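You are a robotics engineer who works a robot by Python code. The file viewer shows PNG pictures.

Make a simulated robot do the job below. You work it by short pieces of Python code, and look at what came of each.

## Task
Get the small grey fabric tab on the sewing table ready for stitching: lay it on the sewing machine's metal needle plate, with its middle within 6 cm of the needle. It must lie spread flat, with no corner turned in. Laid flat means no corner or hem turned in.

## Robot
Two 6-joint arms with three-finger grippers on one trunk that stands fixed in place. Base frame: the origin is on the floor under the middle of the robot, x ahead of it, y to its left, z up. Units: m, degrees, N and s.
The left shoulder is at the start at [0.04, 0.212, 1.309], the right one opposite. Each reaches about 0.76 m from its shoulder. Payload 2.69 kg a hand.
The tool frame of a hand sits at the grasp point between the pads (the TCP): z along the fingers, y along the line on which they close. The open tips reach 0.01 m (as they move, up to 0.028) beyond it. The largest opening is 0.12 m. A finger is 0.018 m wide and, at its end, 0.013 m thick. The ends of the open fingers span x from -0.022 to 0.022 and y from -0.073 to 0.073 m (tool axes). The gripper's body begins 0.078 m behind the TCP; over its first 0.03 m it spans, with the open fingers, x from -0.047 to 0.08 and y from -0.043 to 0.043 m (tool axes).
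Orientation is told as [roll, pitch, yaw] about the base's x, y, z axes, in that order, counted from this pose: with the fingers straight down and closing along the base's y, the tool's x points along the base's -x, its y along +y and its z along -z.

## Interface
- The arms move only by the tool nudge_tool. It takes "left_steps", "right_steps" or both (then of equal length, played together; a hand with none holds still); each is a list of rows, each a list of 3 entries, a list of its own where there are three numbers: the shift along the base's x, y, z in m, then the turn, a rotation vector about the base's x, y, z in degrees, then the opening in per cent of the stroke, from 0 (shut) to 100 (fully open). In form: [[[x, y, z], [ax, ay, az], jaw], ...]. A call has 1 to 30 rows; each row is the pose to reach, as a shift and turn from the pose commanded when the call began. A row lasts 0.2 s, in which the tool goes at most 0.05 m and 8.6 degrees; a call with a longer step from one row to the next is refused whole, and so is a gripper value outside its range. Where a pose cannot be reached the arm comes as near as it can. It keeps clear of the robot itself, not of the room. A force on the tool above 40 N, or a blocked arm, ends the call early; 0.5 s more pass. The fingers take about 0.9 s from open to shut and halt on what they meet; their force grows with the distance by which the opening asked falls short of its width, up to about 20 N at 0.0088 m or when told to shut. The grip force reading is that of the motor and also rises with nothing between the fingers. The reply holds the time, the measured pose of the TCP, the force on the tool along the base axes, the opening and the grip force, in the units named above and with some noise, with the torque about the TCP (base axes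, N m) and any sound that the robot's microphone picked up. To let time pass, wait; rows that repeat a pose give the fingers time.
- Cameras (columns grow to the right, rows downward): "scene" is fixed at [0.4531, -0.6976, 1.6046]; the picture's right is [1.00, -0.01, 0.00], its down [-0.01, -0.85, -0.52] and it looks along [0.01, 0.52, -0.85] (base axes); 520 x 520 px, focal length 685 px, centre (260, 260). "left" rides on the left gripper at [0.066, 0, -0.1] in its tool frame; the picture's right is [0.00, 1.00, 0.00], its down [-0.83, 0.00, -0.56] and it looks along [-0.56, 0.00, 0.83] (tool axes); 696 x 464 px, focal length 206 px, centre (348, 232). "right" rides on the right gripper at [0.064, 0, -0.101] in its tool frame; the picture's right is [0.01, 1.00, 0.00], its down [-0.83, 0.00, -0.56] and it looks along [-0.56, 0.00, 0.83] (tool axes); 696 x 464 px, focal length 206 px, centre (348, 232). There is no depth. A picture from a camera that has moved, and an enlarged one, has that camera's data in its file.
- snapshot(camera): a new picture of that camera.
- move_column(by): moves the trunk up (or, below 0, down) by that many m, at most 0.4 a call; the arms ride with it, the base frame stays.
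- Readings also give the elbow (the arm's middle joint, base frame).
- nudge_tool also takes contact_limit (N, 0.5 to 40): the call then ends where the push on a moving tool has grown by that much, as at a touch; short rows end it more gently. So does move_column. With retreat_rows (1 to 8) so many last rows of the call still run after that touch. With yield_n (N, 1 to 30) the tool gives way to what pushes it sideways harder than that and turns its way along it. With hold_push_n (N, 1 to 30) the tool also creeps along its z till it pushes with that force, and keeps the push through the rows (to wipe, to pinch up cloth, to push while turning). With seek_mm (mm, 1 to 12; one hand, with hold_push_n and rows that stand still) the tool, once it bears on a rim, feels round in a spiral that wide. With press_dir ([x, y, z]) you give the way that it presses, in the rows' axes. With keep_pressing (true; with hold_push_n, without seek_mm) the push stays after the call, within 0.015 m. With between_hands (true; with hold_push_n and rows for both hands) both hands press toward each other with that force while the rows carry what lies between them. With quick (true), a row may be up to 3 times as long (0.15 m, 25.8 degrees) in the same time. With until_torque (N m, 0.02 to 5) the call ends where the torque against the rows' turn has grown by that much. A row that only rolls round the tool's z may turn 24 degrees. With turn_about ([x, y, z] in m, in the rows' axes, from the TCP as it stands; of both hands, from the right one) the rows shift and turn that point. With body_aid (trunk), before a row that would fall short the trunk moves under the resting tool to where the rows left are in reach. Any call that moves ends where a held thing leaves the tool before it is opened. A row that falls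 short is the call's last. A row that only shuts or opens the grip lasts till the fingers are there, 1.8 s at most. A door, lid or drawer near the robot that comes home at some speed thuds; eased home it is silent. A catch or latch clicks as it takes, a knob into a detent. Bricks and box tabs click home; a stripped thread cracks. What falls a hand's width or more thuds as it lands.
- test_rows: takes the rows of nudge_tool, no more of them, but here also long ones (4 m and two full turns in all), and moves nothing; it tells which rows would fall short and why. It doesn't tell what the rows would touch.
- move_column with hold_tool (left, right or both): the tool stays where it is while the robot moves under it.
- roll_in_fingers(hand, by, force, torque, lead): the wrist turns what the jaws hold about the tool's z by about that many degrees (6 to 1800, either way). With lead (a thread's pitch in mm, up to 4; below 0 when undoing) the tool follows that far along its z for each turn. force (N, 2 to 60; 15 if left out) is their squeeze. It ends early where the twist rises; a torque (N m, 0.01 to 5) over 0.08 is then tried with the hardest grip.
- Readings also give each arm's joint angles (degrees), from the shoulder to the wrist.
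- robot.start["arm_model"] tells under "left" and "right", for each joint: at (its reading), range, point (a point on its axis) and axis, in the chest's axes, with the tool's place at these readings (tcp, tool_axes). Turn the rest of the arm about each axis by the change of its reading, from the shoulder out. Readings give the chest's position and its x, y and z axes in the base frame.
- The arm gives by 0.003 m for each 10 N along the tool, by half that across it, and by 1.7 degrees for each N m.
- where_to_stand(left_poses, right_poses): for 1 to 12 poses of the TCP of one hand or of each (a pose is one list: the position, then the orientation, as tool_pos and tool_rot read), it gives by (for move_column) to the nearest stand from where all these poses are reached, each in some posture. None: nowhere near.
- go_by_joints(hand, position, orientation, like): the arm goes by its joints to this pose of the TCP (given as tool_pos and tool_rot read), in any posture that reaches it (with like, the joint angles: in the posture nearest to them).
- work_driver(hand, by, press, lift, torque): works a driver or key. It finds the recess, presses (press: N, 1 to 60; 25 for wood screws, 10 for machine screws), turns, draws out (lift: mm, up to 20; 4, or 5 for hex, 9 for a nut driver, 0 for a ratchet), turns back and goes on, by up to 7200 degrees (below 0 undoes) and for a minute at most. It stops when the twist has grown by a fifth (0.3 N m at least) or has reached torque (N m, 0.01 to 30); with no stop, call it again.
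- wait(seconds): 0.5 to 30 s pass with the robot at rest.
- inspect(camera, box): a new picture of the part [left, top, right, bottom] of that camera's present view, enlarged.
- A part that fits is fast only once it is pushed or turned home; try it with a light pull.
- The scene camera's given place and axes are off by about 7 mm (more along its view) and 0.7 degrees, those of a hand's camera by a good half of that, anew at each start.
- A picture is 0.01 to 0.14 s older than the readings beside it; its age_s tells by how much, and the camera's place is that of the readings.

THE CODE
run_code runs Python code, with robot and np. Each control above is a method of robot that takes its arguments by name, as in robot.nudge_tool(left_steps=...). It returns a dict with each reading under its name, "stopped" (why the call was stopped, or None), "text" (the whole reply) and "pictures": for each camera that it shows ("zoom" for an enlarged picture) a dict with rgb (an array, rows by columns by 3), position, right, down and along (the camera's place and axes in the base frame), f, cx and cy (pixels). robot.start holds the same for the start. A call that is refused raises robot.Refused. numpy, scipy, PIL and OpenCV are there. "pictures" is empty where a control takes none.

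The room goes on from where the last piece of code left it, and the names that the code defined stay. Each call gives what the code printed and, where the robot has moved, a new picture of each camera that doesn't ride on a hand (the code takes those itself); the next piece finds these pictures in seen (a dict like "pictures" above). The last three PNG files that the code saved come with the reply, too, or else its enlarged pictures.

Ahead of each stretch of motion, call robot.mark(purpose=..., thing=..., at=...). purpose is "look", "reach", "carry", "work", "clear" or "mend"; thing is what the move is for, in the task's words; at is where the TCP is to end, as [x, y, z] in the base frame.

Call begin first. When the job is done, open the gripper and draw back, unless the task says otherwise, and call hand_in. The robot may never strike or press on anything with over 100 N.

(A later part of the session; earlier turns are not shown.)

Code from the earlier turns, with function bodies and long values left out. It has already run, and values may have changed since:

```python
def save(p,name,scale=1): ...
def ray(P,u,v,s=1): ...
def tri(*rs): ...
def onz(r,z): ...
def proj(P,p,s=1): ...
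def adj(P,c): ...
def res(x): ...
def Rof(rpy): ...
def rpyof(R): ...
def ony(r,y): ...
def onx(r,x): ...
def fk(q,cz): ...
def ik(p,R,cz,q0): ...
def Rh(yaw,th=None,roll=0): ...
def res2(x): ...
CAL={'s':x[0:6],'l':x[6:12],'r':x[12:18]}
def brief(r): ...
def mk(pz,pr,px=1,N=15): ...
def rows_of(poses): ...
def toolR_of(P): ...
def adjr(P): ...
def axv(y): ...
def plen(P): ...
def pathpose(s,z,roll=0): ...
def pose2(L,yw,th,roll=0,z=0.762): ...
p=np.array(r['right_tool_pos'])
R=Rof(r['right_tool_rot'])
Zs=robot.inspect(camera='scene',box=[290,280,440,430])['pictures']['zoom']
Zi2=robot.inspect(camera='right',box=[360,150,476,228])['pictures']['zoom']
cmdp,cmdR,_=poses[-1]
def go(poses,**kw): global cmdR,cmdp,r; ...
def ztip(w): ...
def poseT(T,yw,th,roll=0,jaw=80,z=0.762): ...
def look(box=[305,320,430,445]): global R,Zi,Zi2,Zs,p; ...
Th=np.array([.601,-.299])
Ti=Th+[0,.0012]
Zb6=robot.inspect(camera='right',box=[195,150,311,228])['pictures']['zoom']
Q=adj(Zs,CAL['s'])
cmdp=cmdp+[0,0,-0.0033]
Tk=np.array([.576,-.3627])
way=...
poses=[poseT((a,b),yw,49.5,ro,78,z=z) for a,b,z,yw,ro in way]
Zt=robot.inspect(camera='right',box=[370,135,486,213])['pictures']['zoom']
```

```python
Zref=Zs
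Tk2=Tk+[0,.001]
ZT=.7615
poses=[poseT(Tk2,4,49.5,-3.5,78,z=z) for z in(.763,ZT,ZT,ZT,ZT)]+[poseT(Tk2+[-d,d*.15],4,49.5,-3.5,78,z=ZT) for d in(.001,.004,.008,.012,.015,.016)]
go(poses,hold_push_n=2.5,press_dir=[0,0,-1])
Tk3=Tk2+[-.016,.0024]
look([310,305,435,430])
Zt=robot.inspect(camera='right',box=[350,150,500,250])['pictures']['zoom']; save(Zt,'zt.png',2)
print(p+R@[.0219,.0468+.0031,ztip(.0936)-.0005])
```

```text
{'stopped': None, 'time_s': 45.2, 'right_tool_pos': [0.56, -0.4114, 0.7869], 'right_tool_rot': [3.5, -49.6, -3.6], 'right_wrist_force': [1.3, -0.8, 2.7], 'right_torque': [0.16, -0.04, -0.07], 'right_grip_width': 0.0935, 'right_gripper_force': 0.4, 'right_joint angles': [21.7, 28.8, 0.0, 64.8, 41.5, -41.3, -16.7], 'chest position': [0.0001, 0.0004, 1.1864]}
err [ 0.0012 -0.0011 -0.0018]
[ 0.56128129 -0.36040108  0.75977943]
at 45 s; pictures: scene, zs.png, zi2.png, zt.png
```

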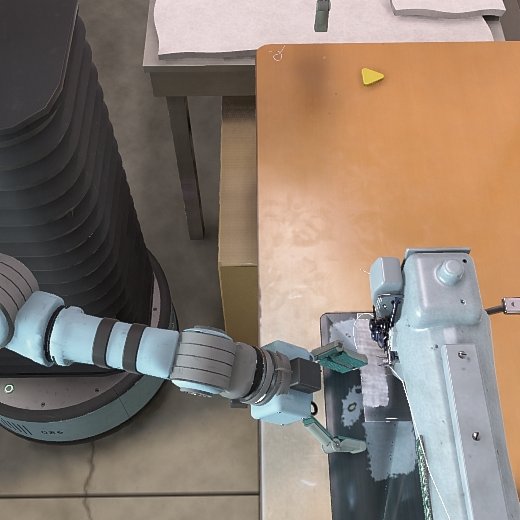

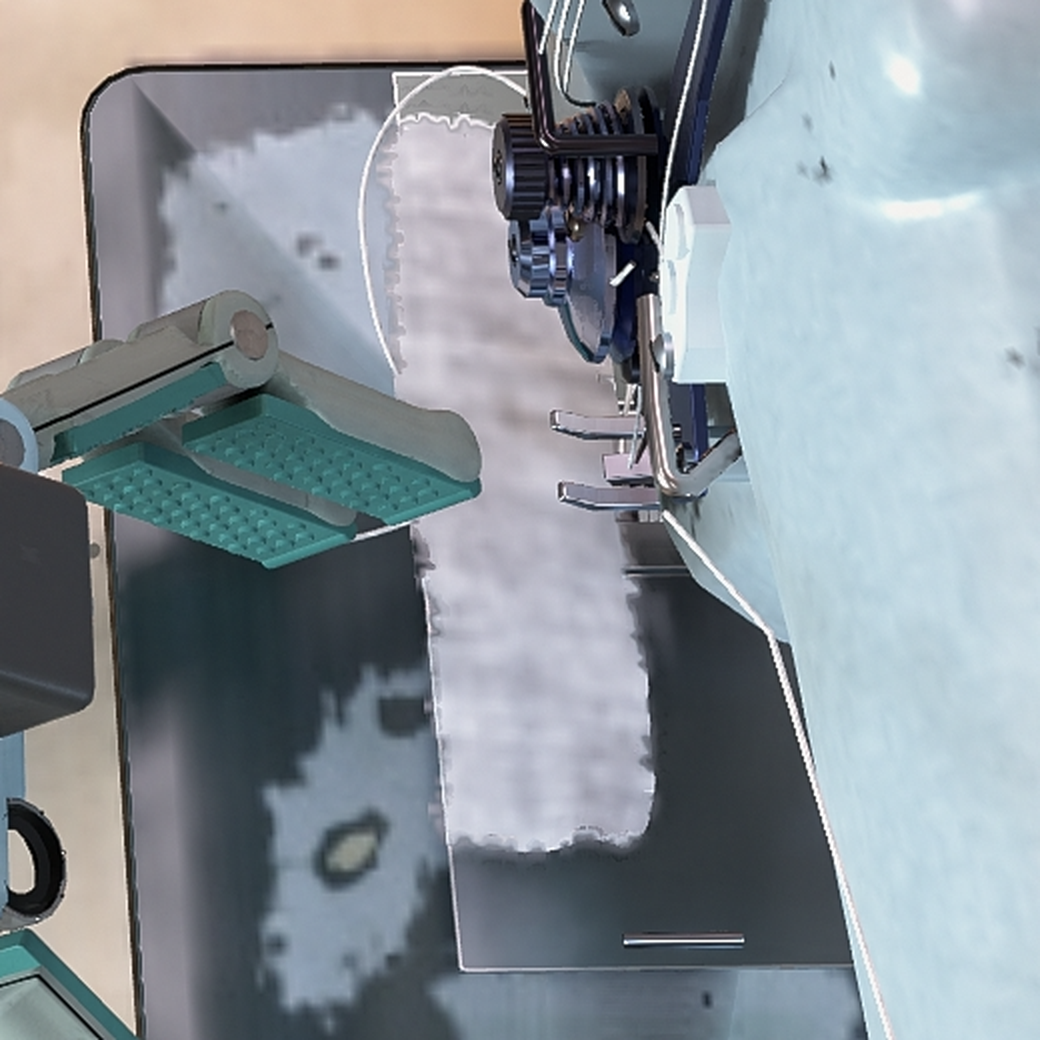

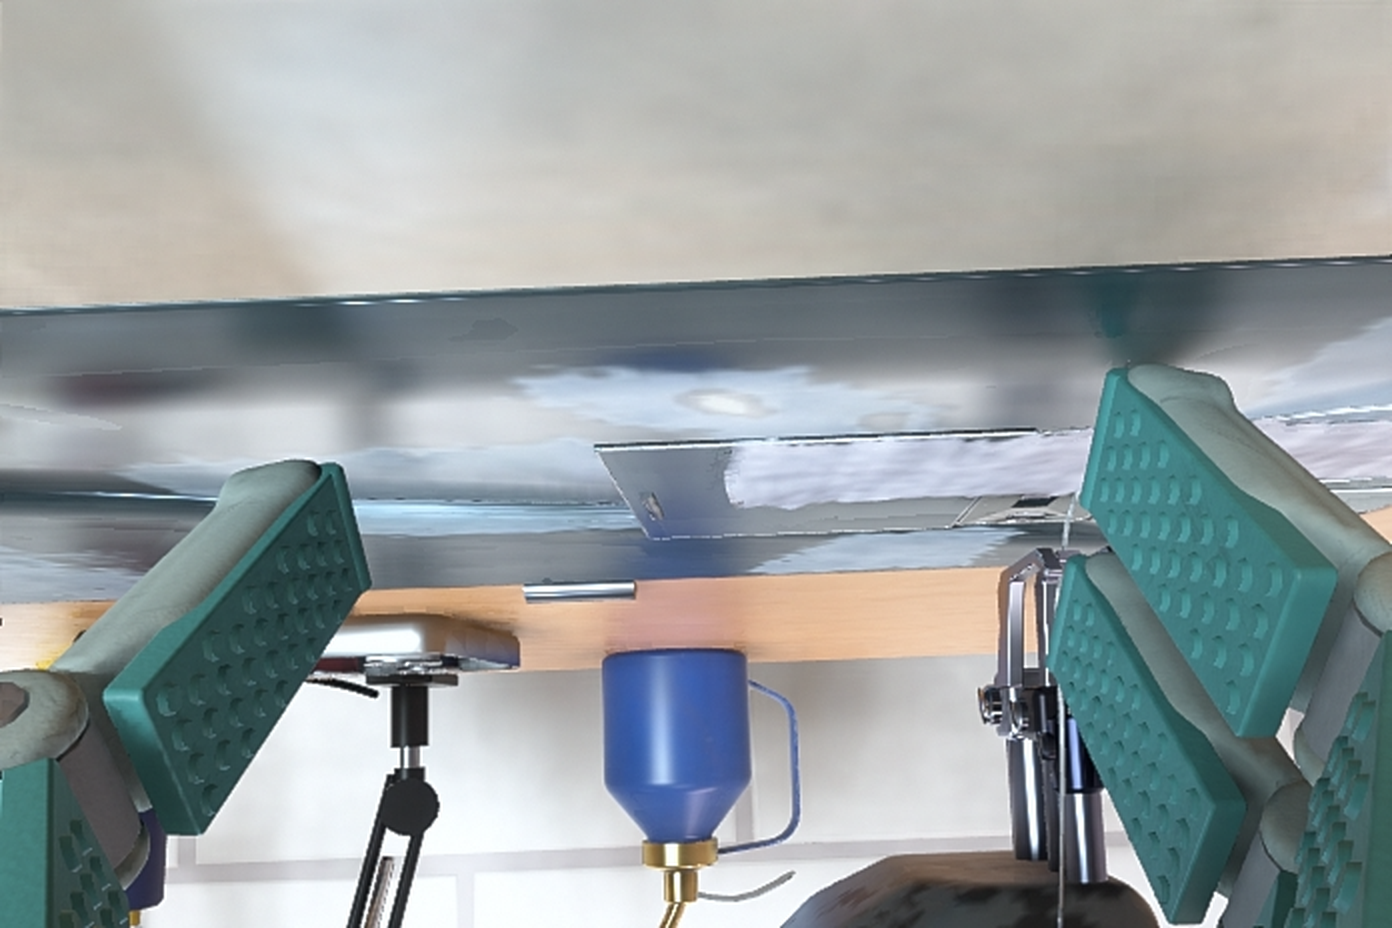

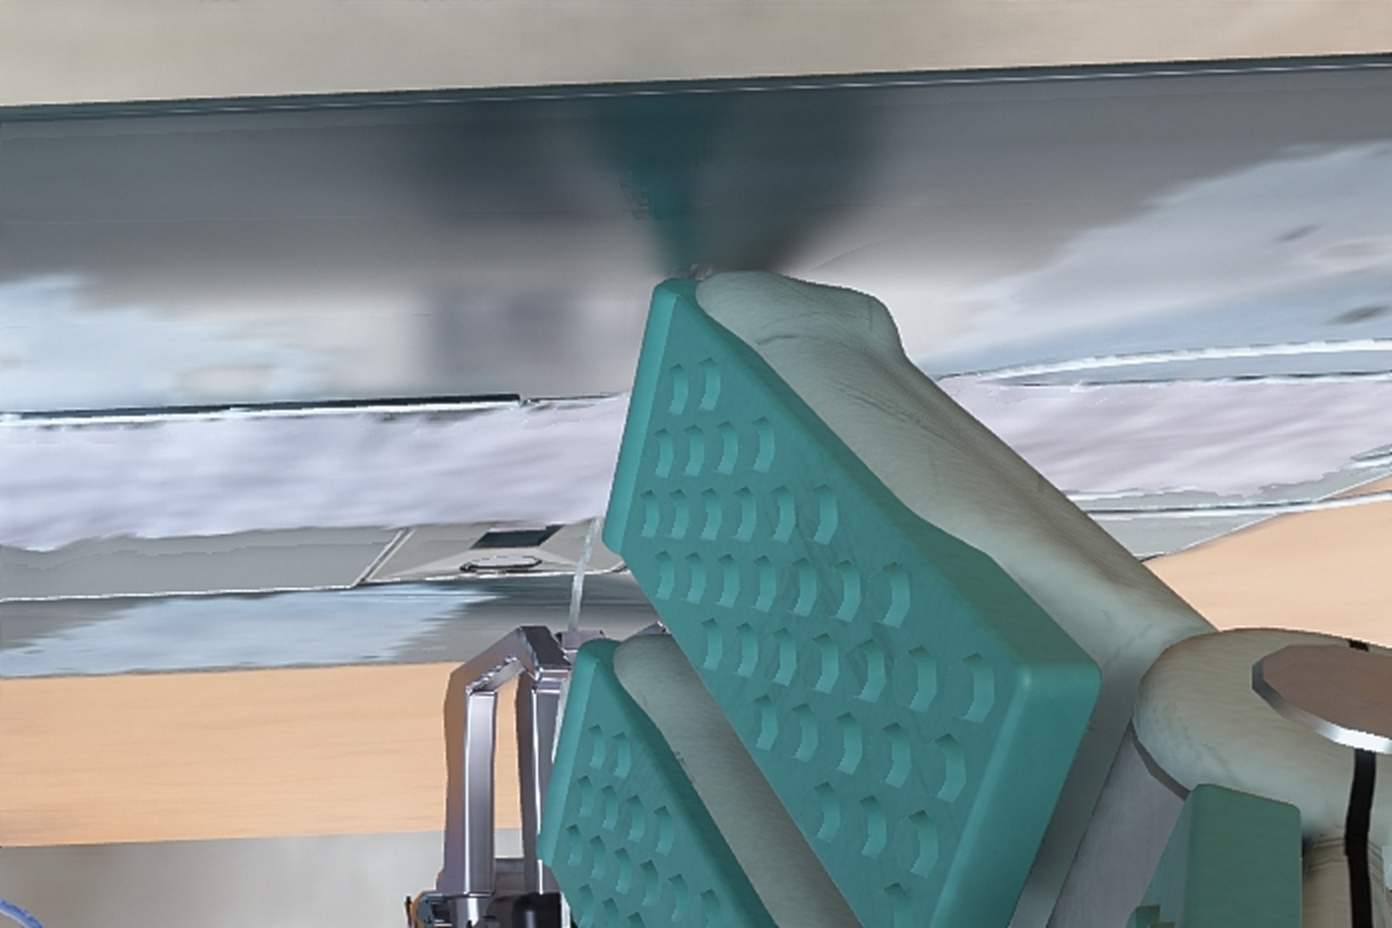

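```python
from scipy.interpolate import PchipInterpolator
W=np.array([Tk3,[.551,-.354],[.546,-.342],[.546,-.32],[.550,-.29],[.552,-.272],[.552,-.23],[.550,-.180]])
sW=np.r_[0,np.cumsum(np.linalg.norm(np.diff(W,axis=0),axis=1))]; f=PchipInterpolator(sW,W)
steps=np.array([2,4,6,7,8,9,10,10,10,9,7,5,4,4,4,4,5,7,9,11,12,12,11,9,6,3],float); sv=np.cumsum(steps)/steps.sum()*sW[-1]
poses=[poseT(f(s),4,49.5,-3.5,78,z=ZT) for s in sv]
print(np.round(f(sv)[:,1],3)); print(robot.test_rows(right_steps=rows_of(poses))['text'])
robot.mark(purpose='mend',thing='thread tail dragged along by the tab',at=poses[-1][0].round(4).tolist())
go(poses,hold_push_n=2.5,press_dir=[0,0,-1])
look([260,230,450,420])
print(p+R@[.0219,.0468+.0031,ztip(.0936)-.0005])
```

```text
[-0.359 -0.357 -0.353 -0.347 -0.339 -0.33  -0.32  -0.31  -0.3   -0.292
 -0.285 -0.28  -0.276 -0.272 -0.268 -0.264 -0.259 -0.252 -0.243 -0.232
 -0.22  -0.209 -0.198 -0.189 -0.183 -0.18 ]
every row is in reach
{'stopped': None, 'time_s': 50.8, 'right_tool_pos': [0.5489, -0.2307, 0.786], 'right_tool_rot': [3.4, -49.4, -3.4], 'right_wrist_force': [-0.2, -1.1, 1.5], 'right_torque': [0.08, 0.03, 0.0], 'right_grip_width': 0.0942, 'right_gripper_force': 0.1, 'right_joint angles': [14.8, 3.8, 0.0, 86.2, 5.1, -51.4, 1.2], 'chest position': [0.0002, 0.0003, 1.1864]}
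err [ 0.0001  0.0003 -0.0027]
[ 0.54997452 -0.17972346  0.75882843]
at 51 s; pictures: scene, zs.png, zi2.png
```

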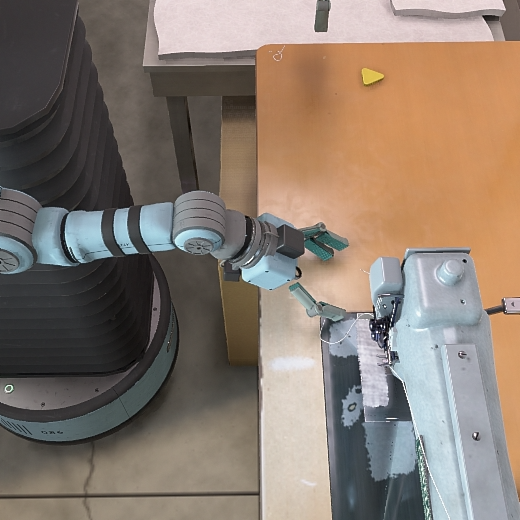

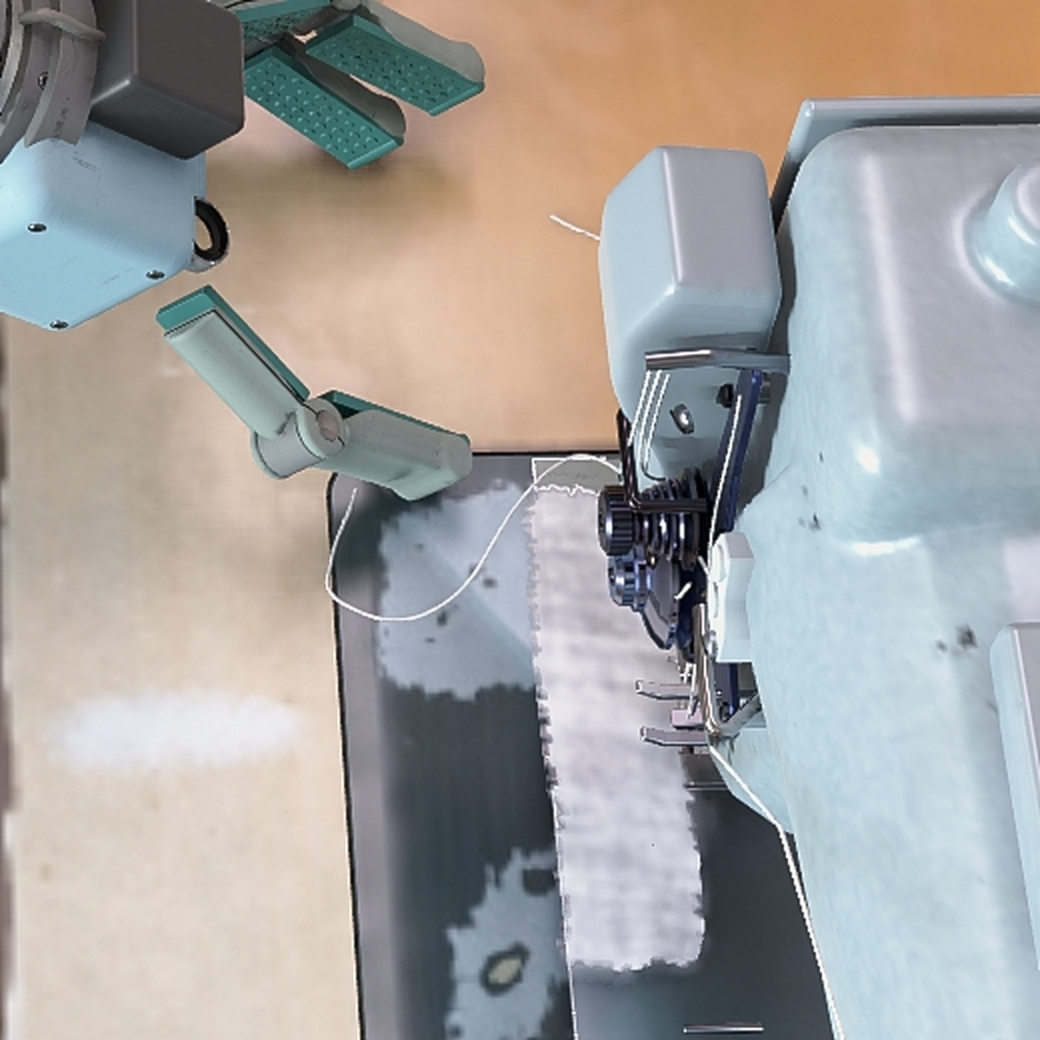

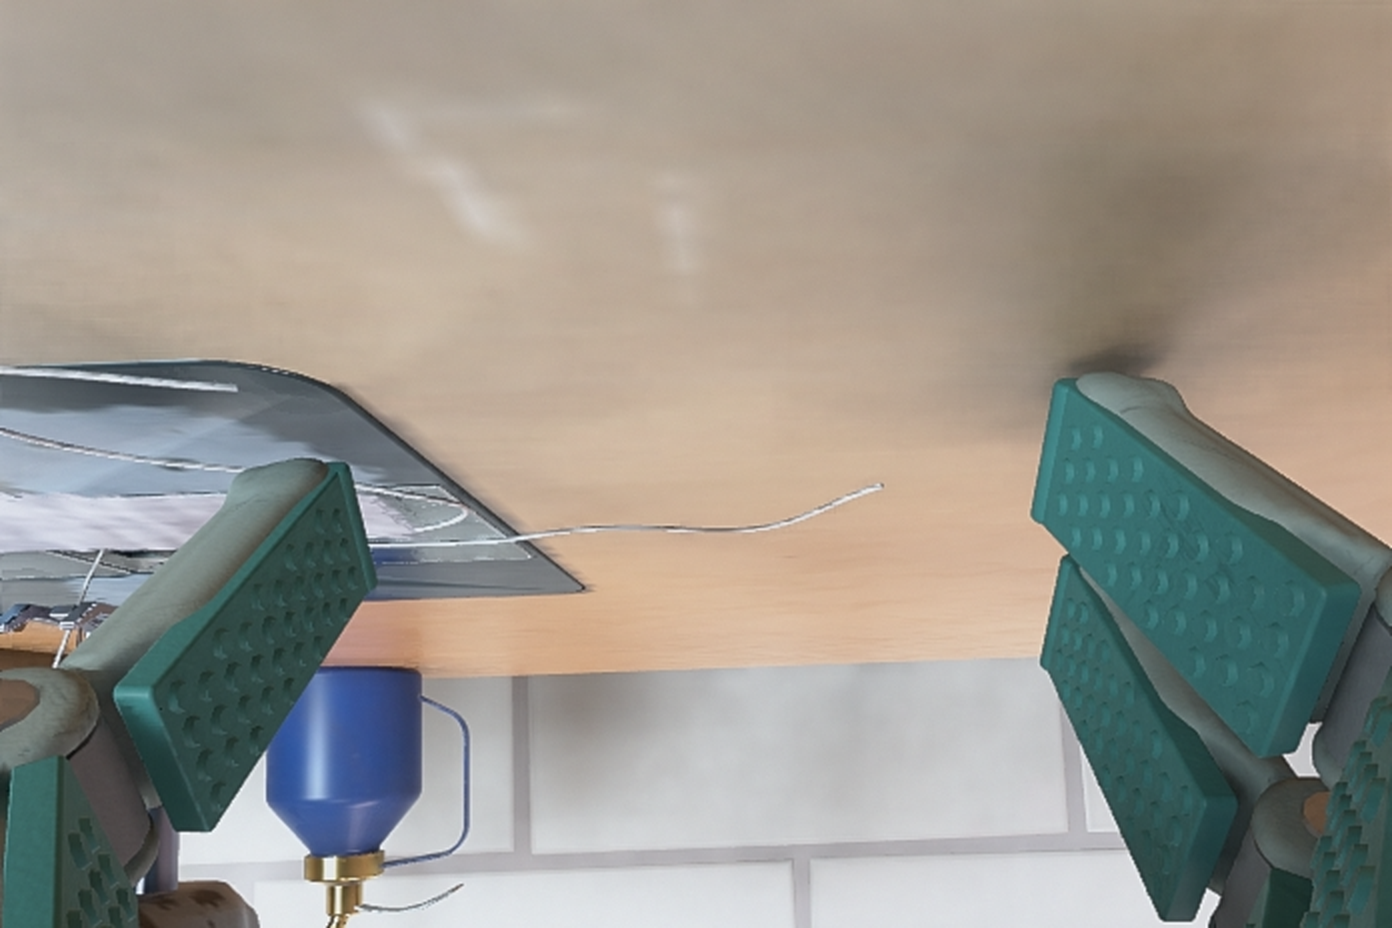

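```python
Q=adj(Zs,CAL['s'])
TP=np.array([onz(ray(Q,u,v,2),.761) for u,v in((354,490),(336,545),(328,588),(340,603),(360,614),(385,620),(420,615),(460,590),(495,540),(530,488),(560,462),(590,457),(618,470))]); print(TP.round(4))
cmdp=cmdp+[0,0,-0.0030]
Tn=TP[4,:2]+[0,.0005]
T0_=np.array([.55,-.18])
poses=[poseT(T0_+(Tn-T0_)*u,4-8*u,49.5,-3.5,78,z=z) for u,z in((.02,.764),(.12,.769),(.32,.772),(.56,.773),(.78,.772),(.93,.769),(.99,.7655),(1,.763))]
robot.mark(purpose='mend',thing='thread tail dragged along by the tab',at=poseT(Tn,-4,49.5,-3.5,78,z=.76)[0].round(4).tolist())
print(robot.test_rows(right_steps=rows_of(poses))['text'])
go(poses)
look([280,270,410,400])
Zt=robot.inspect(camera='right',box=[370,135,486,213])['pictures']['zoom']; save(Zt,'zt.png',2)
print(p+R@[.0219,.0468+.0031,ztip(.0936)-.0005])
```

```text
[[ 0.5409 -0.2848  0.761 ]
 [ 0.5356 -0.2999  0.761 ]
 [ 0.533  -0.3115  0.761 ]
 [ 0.5357 -0.3156  0.761 ]
 [ 0.5405 -0.3186  0.761 ]
 [ 0.5465 -0.3203  0.761 ]
 [ 0.5552 -0.319   0.761 ]
 [ 0.5655 -0.3124  0.761 ]
 [ 0.5752 -0.299   0.761 ]
 [ 0.5851 -0.2847  0.761 ]
 [ 0.5932 -0.2776  0.761 ]
 [ 0.6009 -0.2762  0.761 ]
 [ 0.6076 -0.28    0.761 ]]
every row is in reach
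{'stopped': None, 'time_s': 52.7, 'right_tool_pos': [0.5316, -0.3691, 0.7883], 'right_tool_rot': [3.3, -49.4, -11.3], 'right_wrist_force': [-0.1, 0.2, 0.7], 'right_torque': [0.0, 0.0, 0.03], 'right_grip_width': 0.0938, 'right_gripper_force': 0.3, 'right_joint angles': [12.5, 23.3, 0.0, 83.6, 18.3, -47.2, 8.8], 'chest position': [0.0004, 0.0003, 1.1864]}
err [-0.0006 -0.0007 -0.0019]
[ 0.5397314  -0.31879598  0.76107057]
at 53 s; pictures: scene, zs.png, zi2.png, zt.png
```

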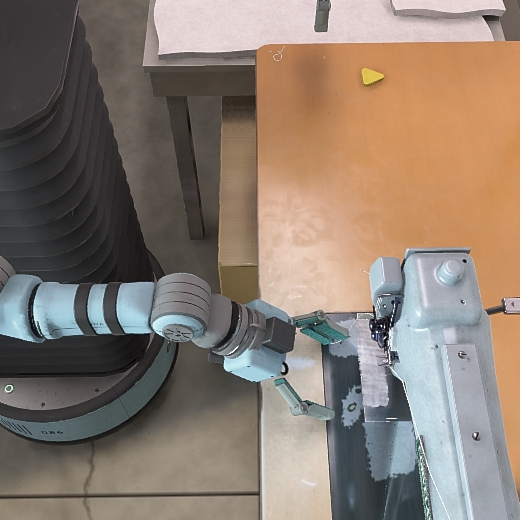

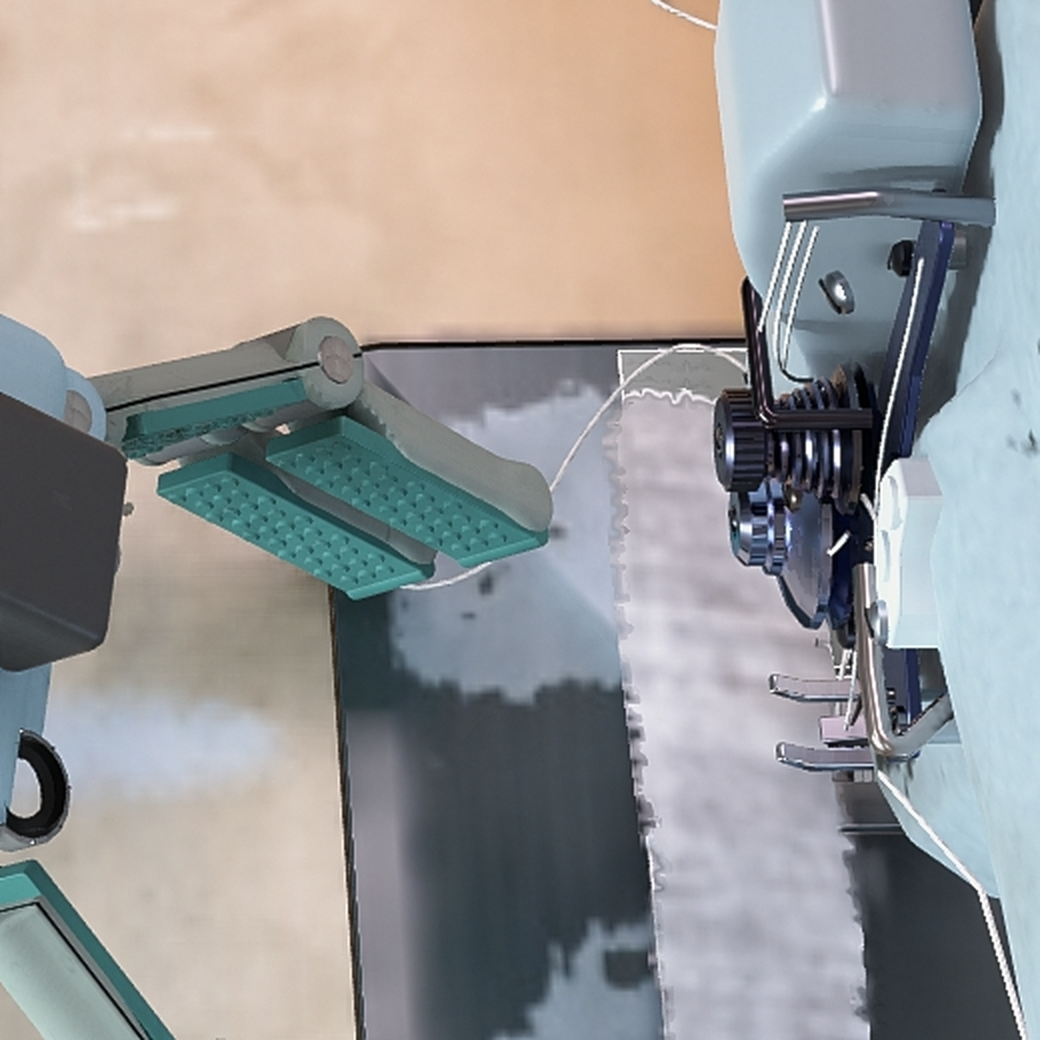

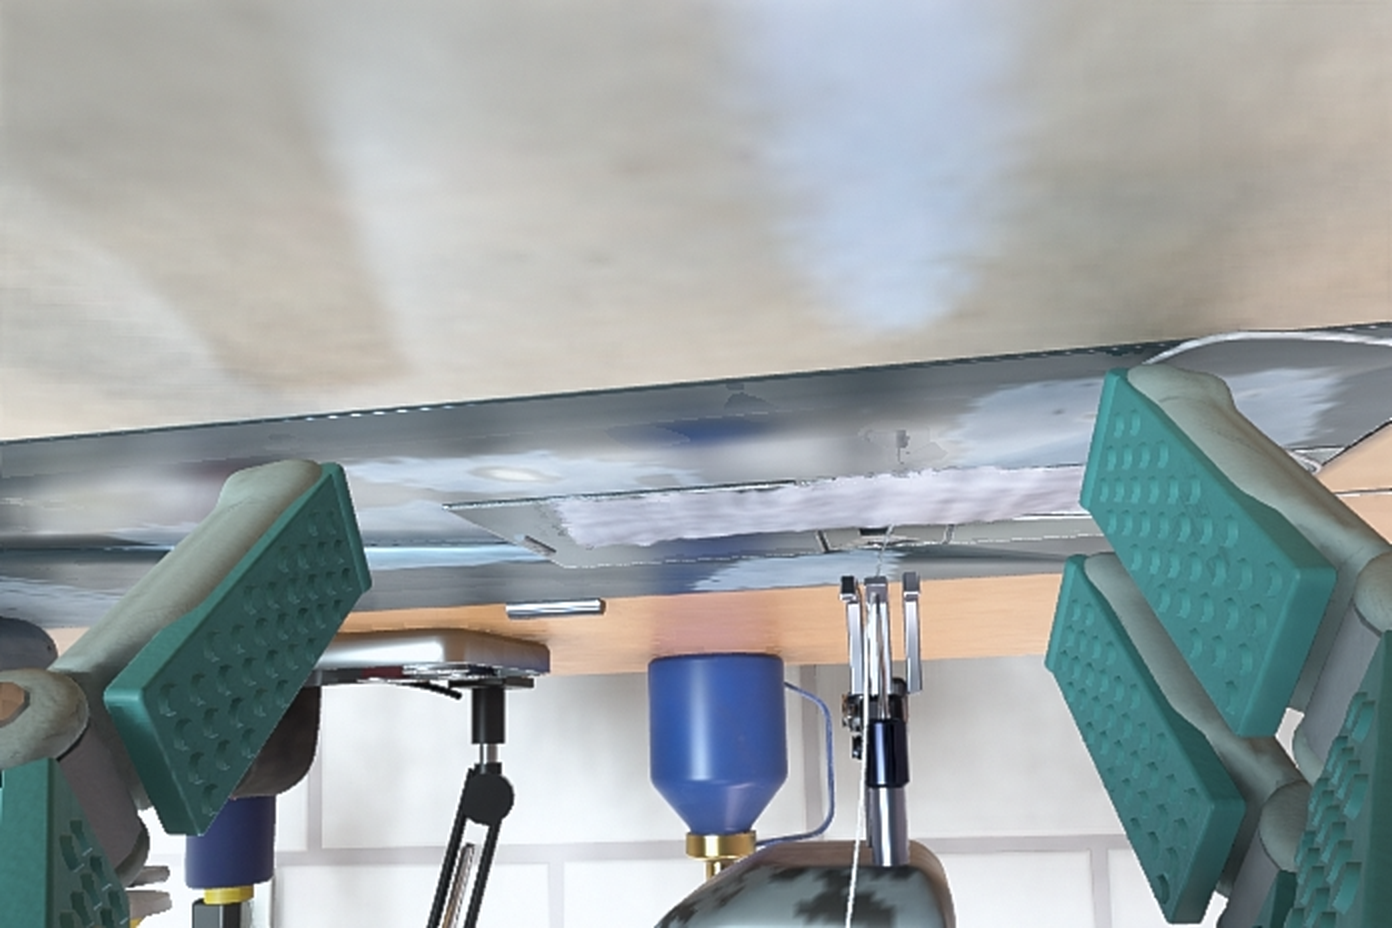

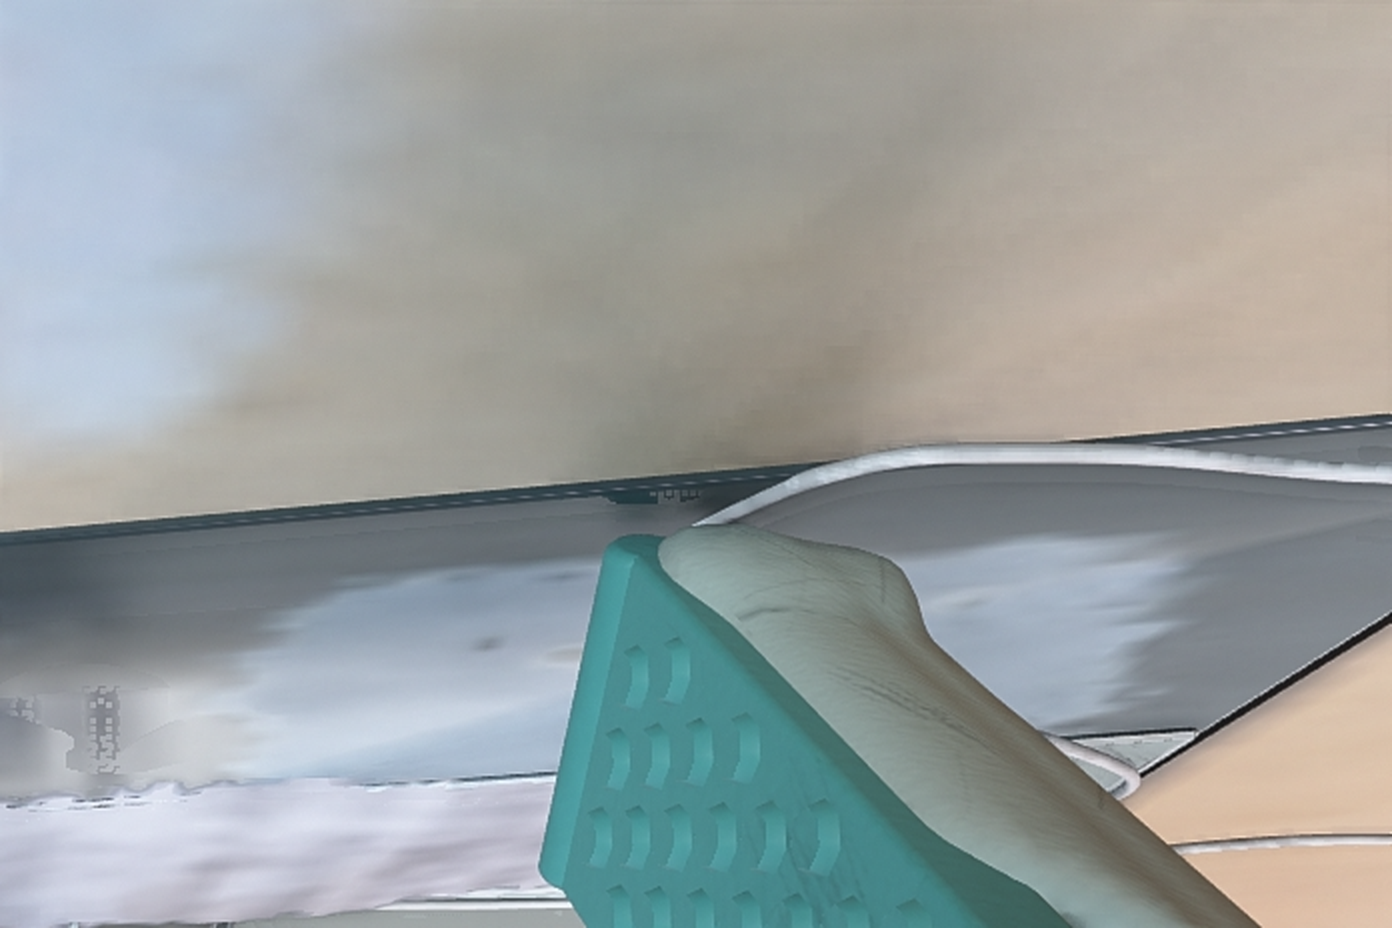

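```python
W=np.array([Tn+[0,.0007],[.533,-.3165],[.527,-.312],[.525,-.30],[.526,-.275],[.535,-.255],[.558,-.228],[.581,-.203]])
sW=np.r_[0,np.cumsum(np.linalg.norm(np.diff(W,axis=0),axis=1))]; f=PchipInterpolator(sW,W); print(sW)
sv=np.cumsum([0,0,0,0,1,2,2.5,2.5,3,4,5,7,8,7,4,2])/1000
poses=[poseT(f(s),-4,49.5,-3.5,78,z=.7625) for s in sv]
robot.mark(purpose='mend',thing='thread tail dragged along by the tab',at=poseT(W[-1],-8,49.5,-3.5,78,z=.759)[0].round(4).tolist())
go(poses,hold_push_n=3.5,press_dir=[0,0,-1])
look([270,260,410,400])
print(p+R@[.0219,.0468+.0031,ztip(.0936)-.0005])
```

```text
[0.         0.00752407 0.01502407 0.02718959 0.05220958 0.0741413
 0.10960959 0.14358017]
{'stopped': None, 'time_s': 56.2, 'right_tool_pos': [0.516, -0.3326, 0.7869], 'right_tool_rot': [3.3, -49.4, -11.5], 'right_wrist_force': [-0.2, -0.6, 3.6], 'right_torque': [0.1, -0.05, -0.04], 'right_grip_width': 0.0943, 'right_gripper_force': 0.1, 'right_joint angles': [8.8, 18.0, 0.0, 90.9, 10.8, -50.6, 12.2], 'chest position': [0.0, 0.0003, 1.1864]}
err [-0.0014 -0.0032 -0.0028]
[ 0.52430695 -0.28232467  0.75967057]
at 56 s; pictures: scene, zs.png, zi2.png
```

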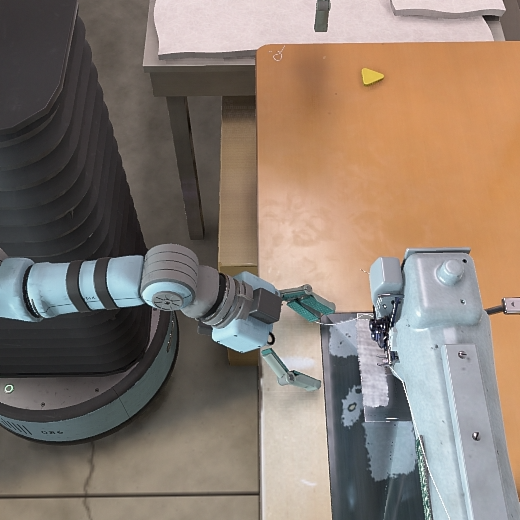

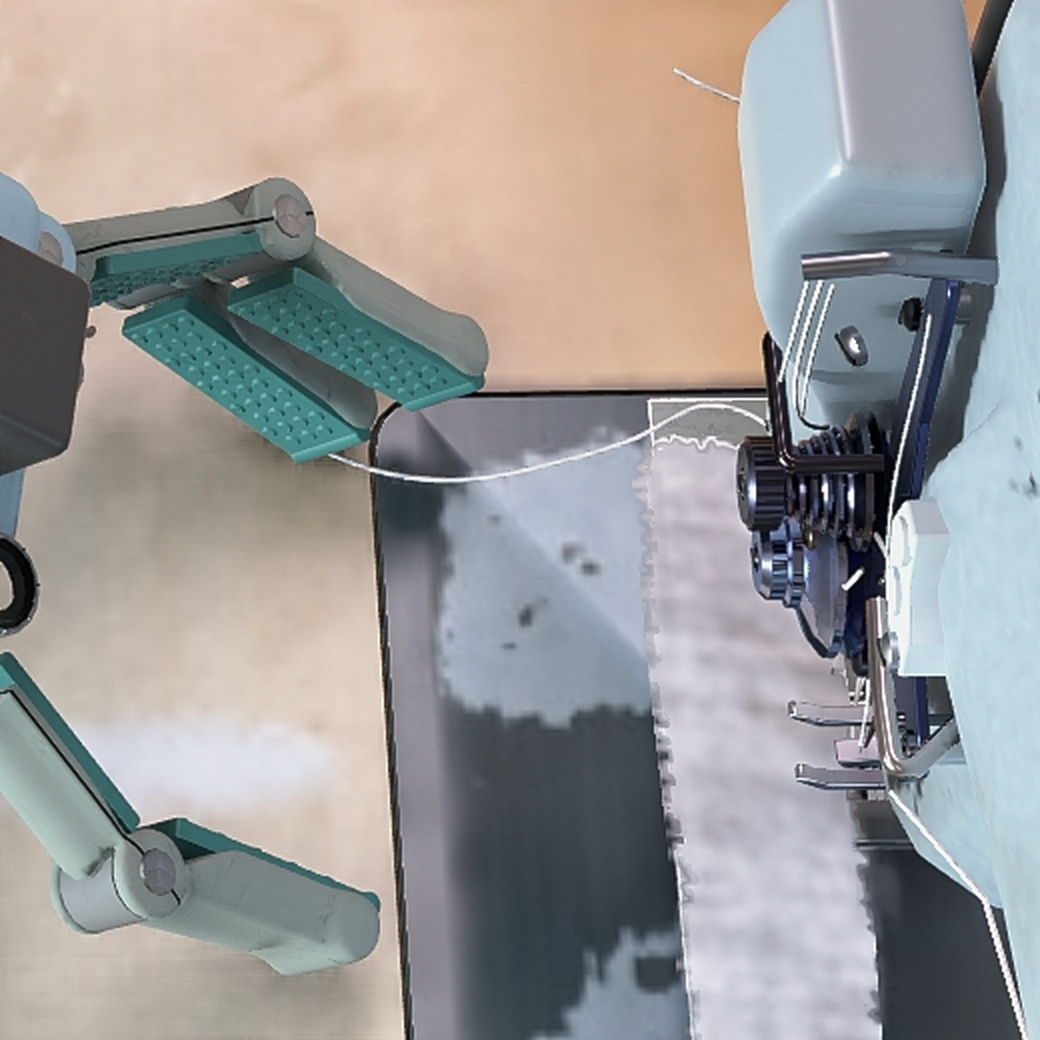

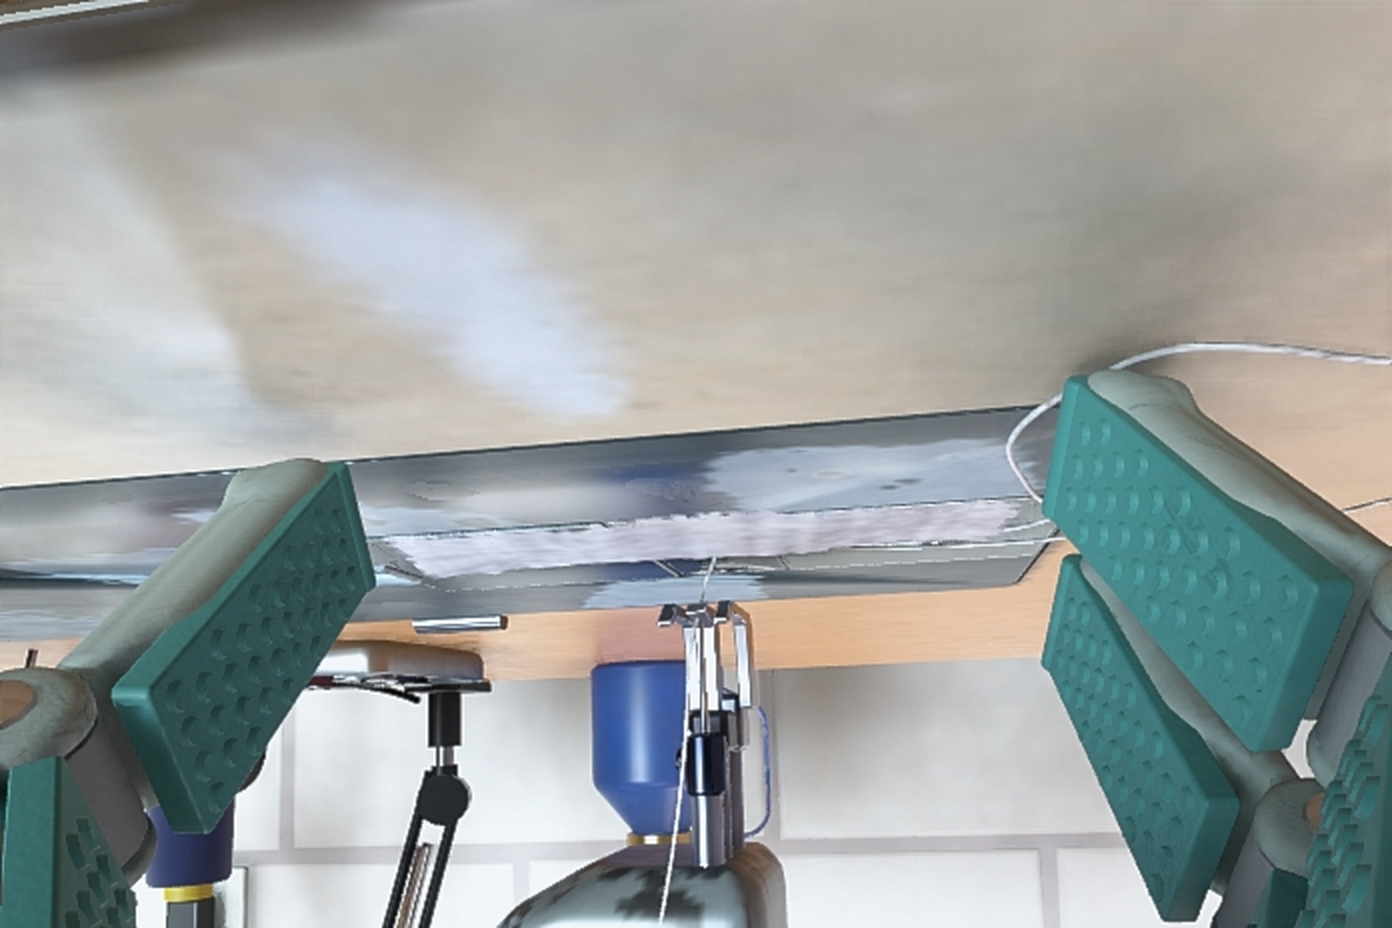

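```python
s0=sv[-1]
steps=np.array([2,5,8,10,11,11,11,11,10,8,5,3],float); uu=np.cumsum(steps)/steps.sum()
poses=[poseT(f(s0+(sW[-1]-s0)*u)+np.array([.003,.003])*u,-4-5*u,49.5,-3.5,78,z=.7625) for u in uu]
go(poses,hold_push_n=3.5,press_dir=[0,0,-1])
look([260,230,450,420])
print(p+R@[.0219,.0468+.0031,ztip(.0936)-.0005])
```

```text
{'stopped': None, 'time_s': 59.2, 'right_tool_pos': [0.5703, -0.2503, 0.7844], 'right_tool_rot': [3.8, -49.5, -16.6], 'right_wrist_force': [-1.2, -0.1, 2.4], 'right_torque': [0.09, 0.0, 0.07], 'right_grip_width': 0.0953, 'right_gripper_force': 0.8, 'right_joint angles': [20.0, 0.6, 0.0, 78.0, -11.0, -49.7, 18.3], 'chest position': [-0.0002, 0.0002, 1.1862]}
err [-0.0011 -0.0009 -0.0053]
[ 0.58280458 -0.20074468  0.75745633]
at 59 s; pictures: scene, zs.png, zi2.png
```

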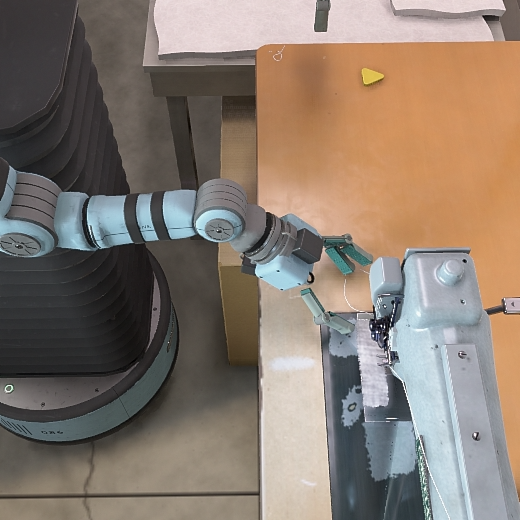

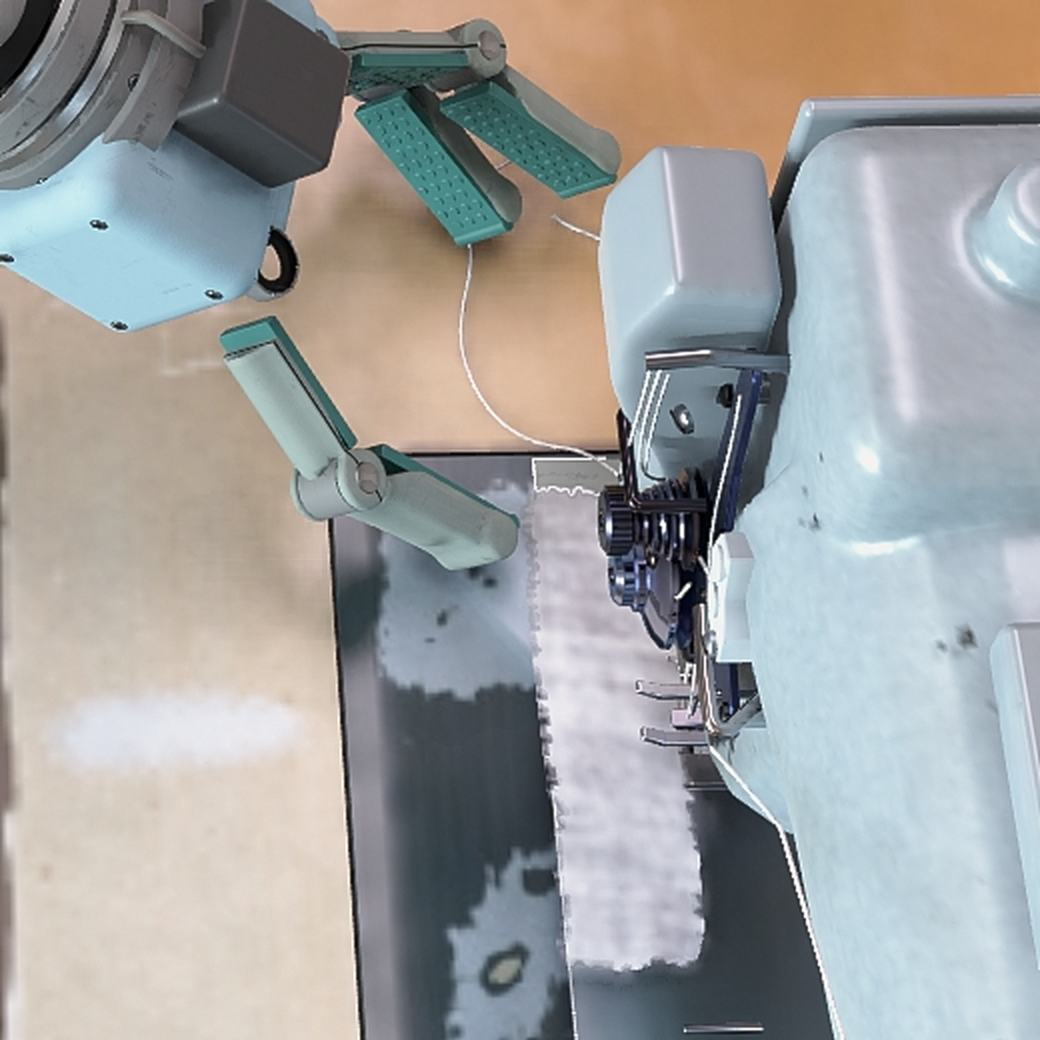

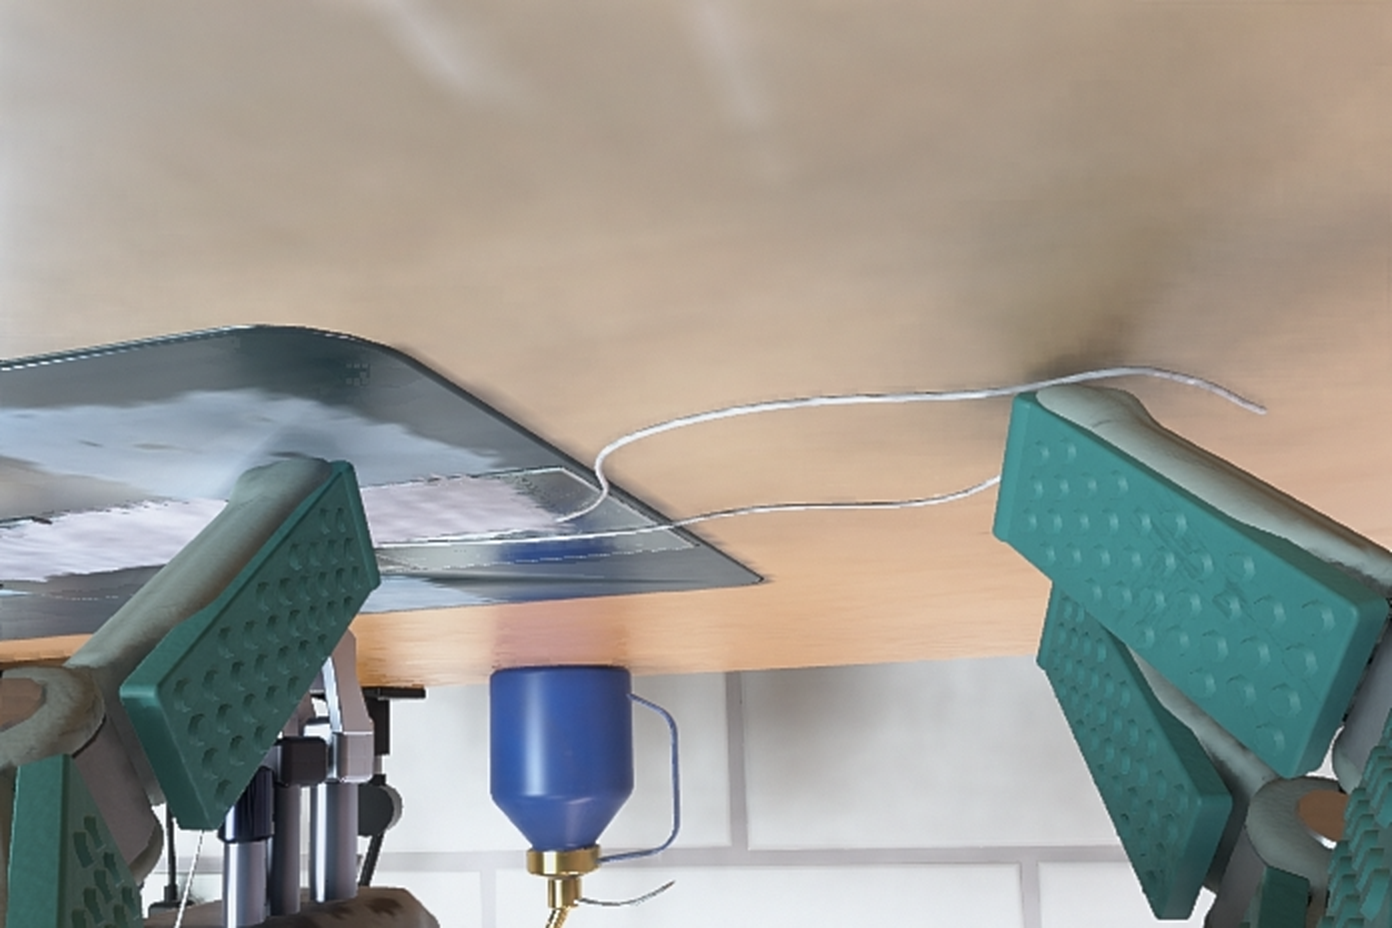

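```python
D=[([0,0,.004],78),([-.002,0,.013],78),([-.014,-.002,.028],82),([-.036,-.006,.05],88),([-.064,-.011,.076],94),([-.092,-.016,.10],100),([-.112,-.019,.115],100),([-.12,-.02,.12],100)]
poses=[(cmdp+d,cmdR,j) for d,j in D]
print(robot.test_rows(right_steps=rows_of(poses))['text'])
robot.mark(purpose='clear',thing='small grey fabric tab',at=(p+D[-1][0]).round(4).tolist())
go(poses)
Zs=robot.inspect(camera='scene',box=[275,235,465,425])['pictures']['zoom']; save(Zs,'zs.png',2)
H=robot.snapshot(camera='right')['pictures']['right']; c=proj(adjr(H),[.6,-.348,.762]); print(c)
Zt=robot.inspect(camera='right',box=[int(c[0]-66),int(c[1]-44),int(c[0]+66),int(c[1]+44)])['pictures']['zoom']; save(Zt,'zt.png',2)
save(H,'h.png',2)
```

```text
every row is in reach
{'stopped': None, 'time_s': 61.3, 'right_tool_pos': [0.4498, -0.2707, 0.9031], 'right_tool_rot': [3.6, -49.5, -16.6], 'right_wrist_force': [0.5, 0.1, 1.0], 'right_torque': [0.05, 0.0, 0.01], 'right_grip_width': 0.1199, 'right_gripper_force': 0.1, 'right_joint angles': [5.5, 8.5, 0.0, 128.8, -2.8, -86.1, 16.9], 'chest position': [-0.0001, 0.0009, 1.1865]}
[311.04839666 148.42516136]
at 61 s; pictures: scene, zs.png, zt.png, h.png
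```

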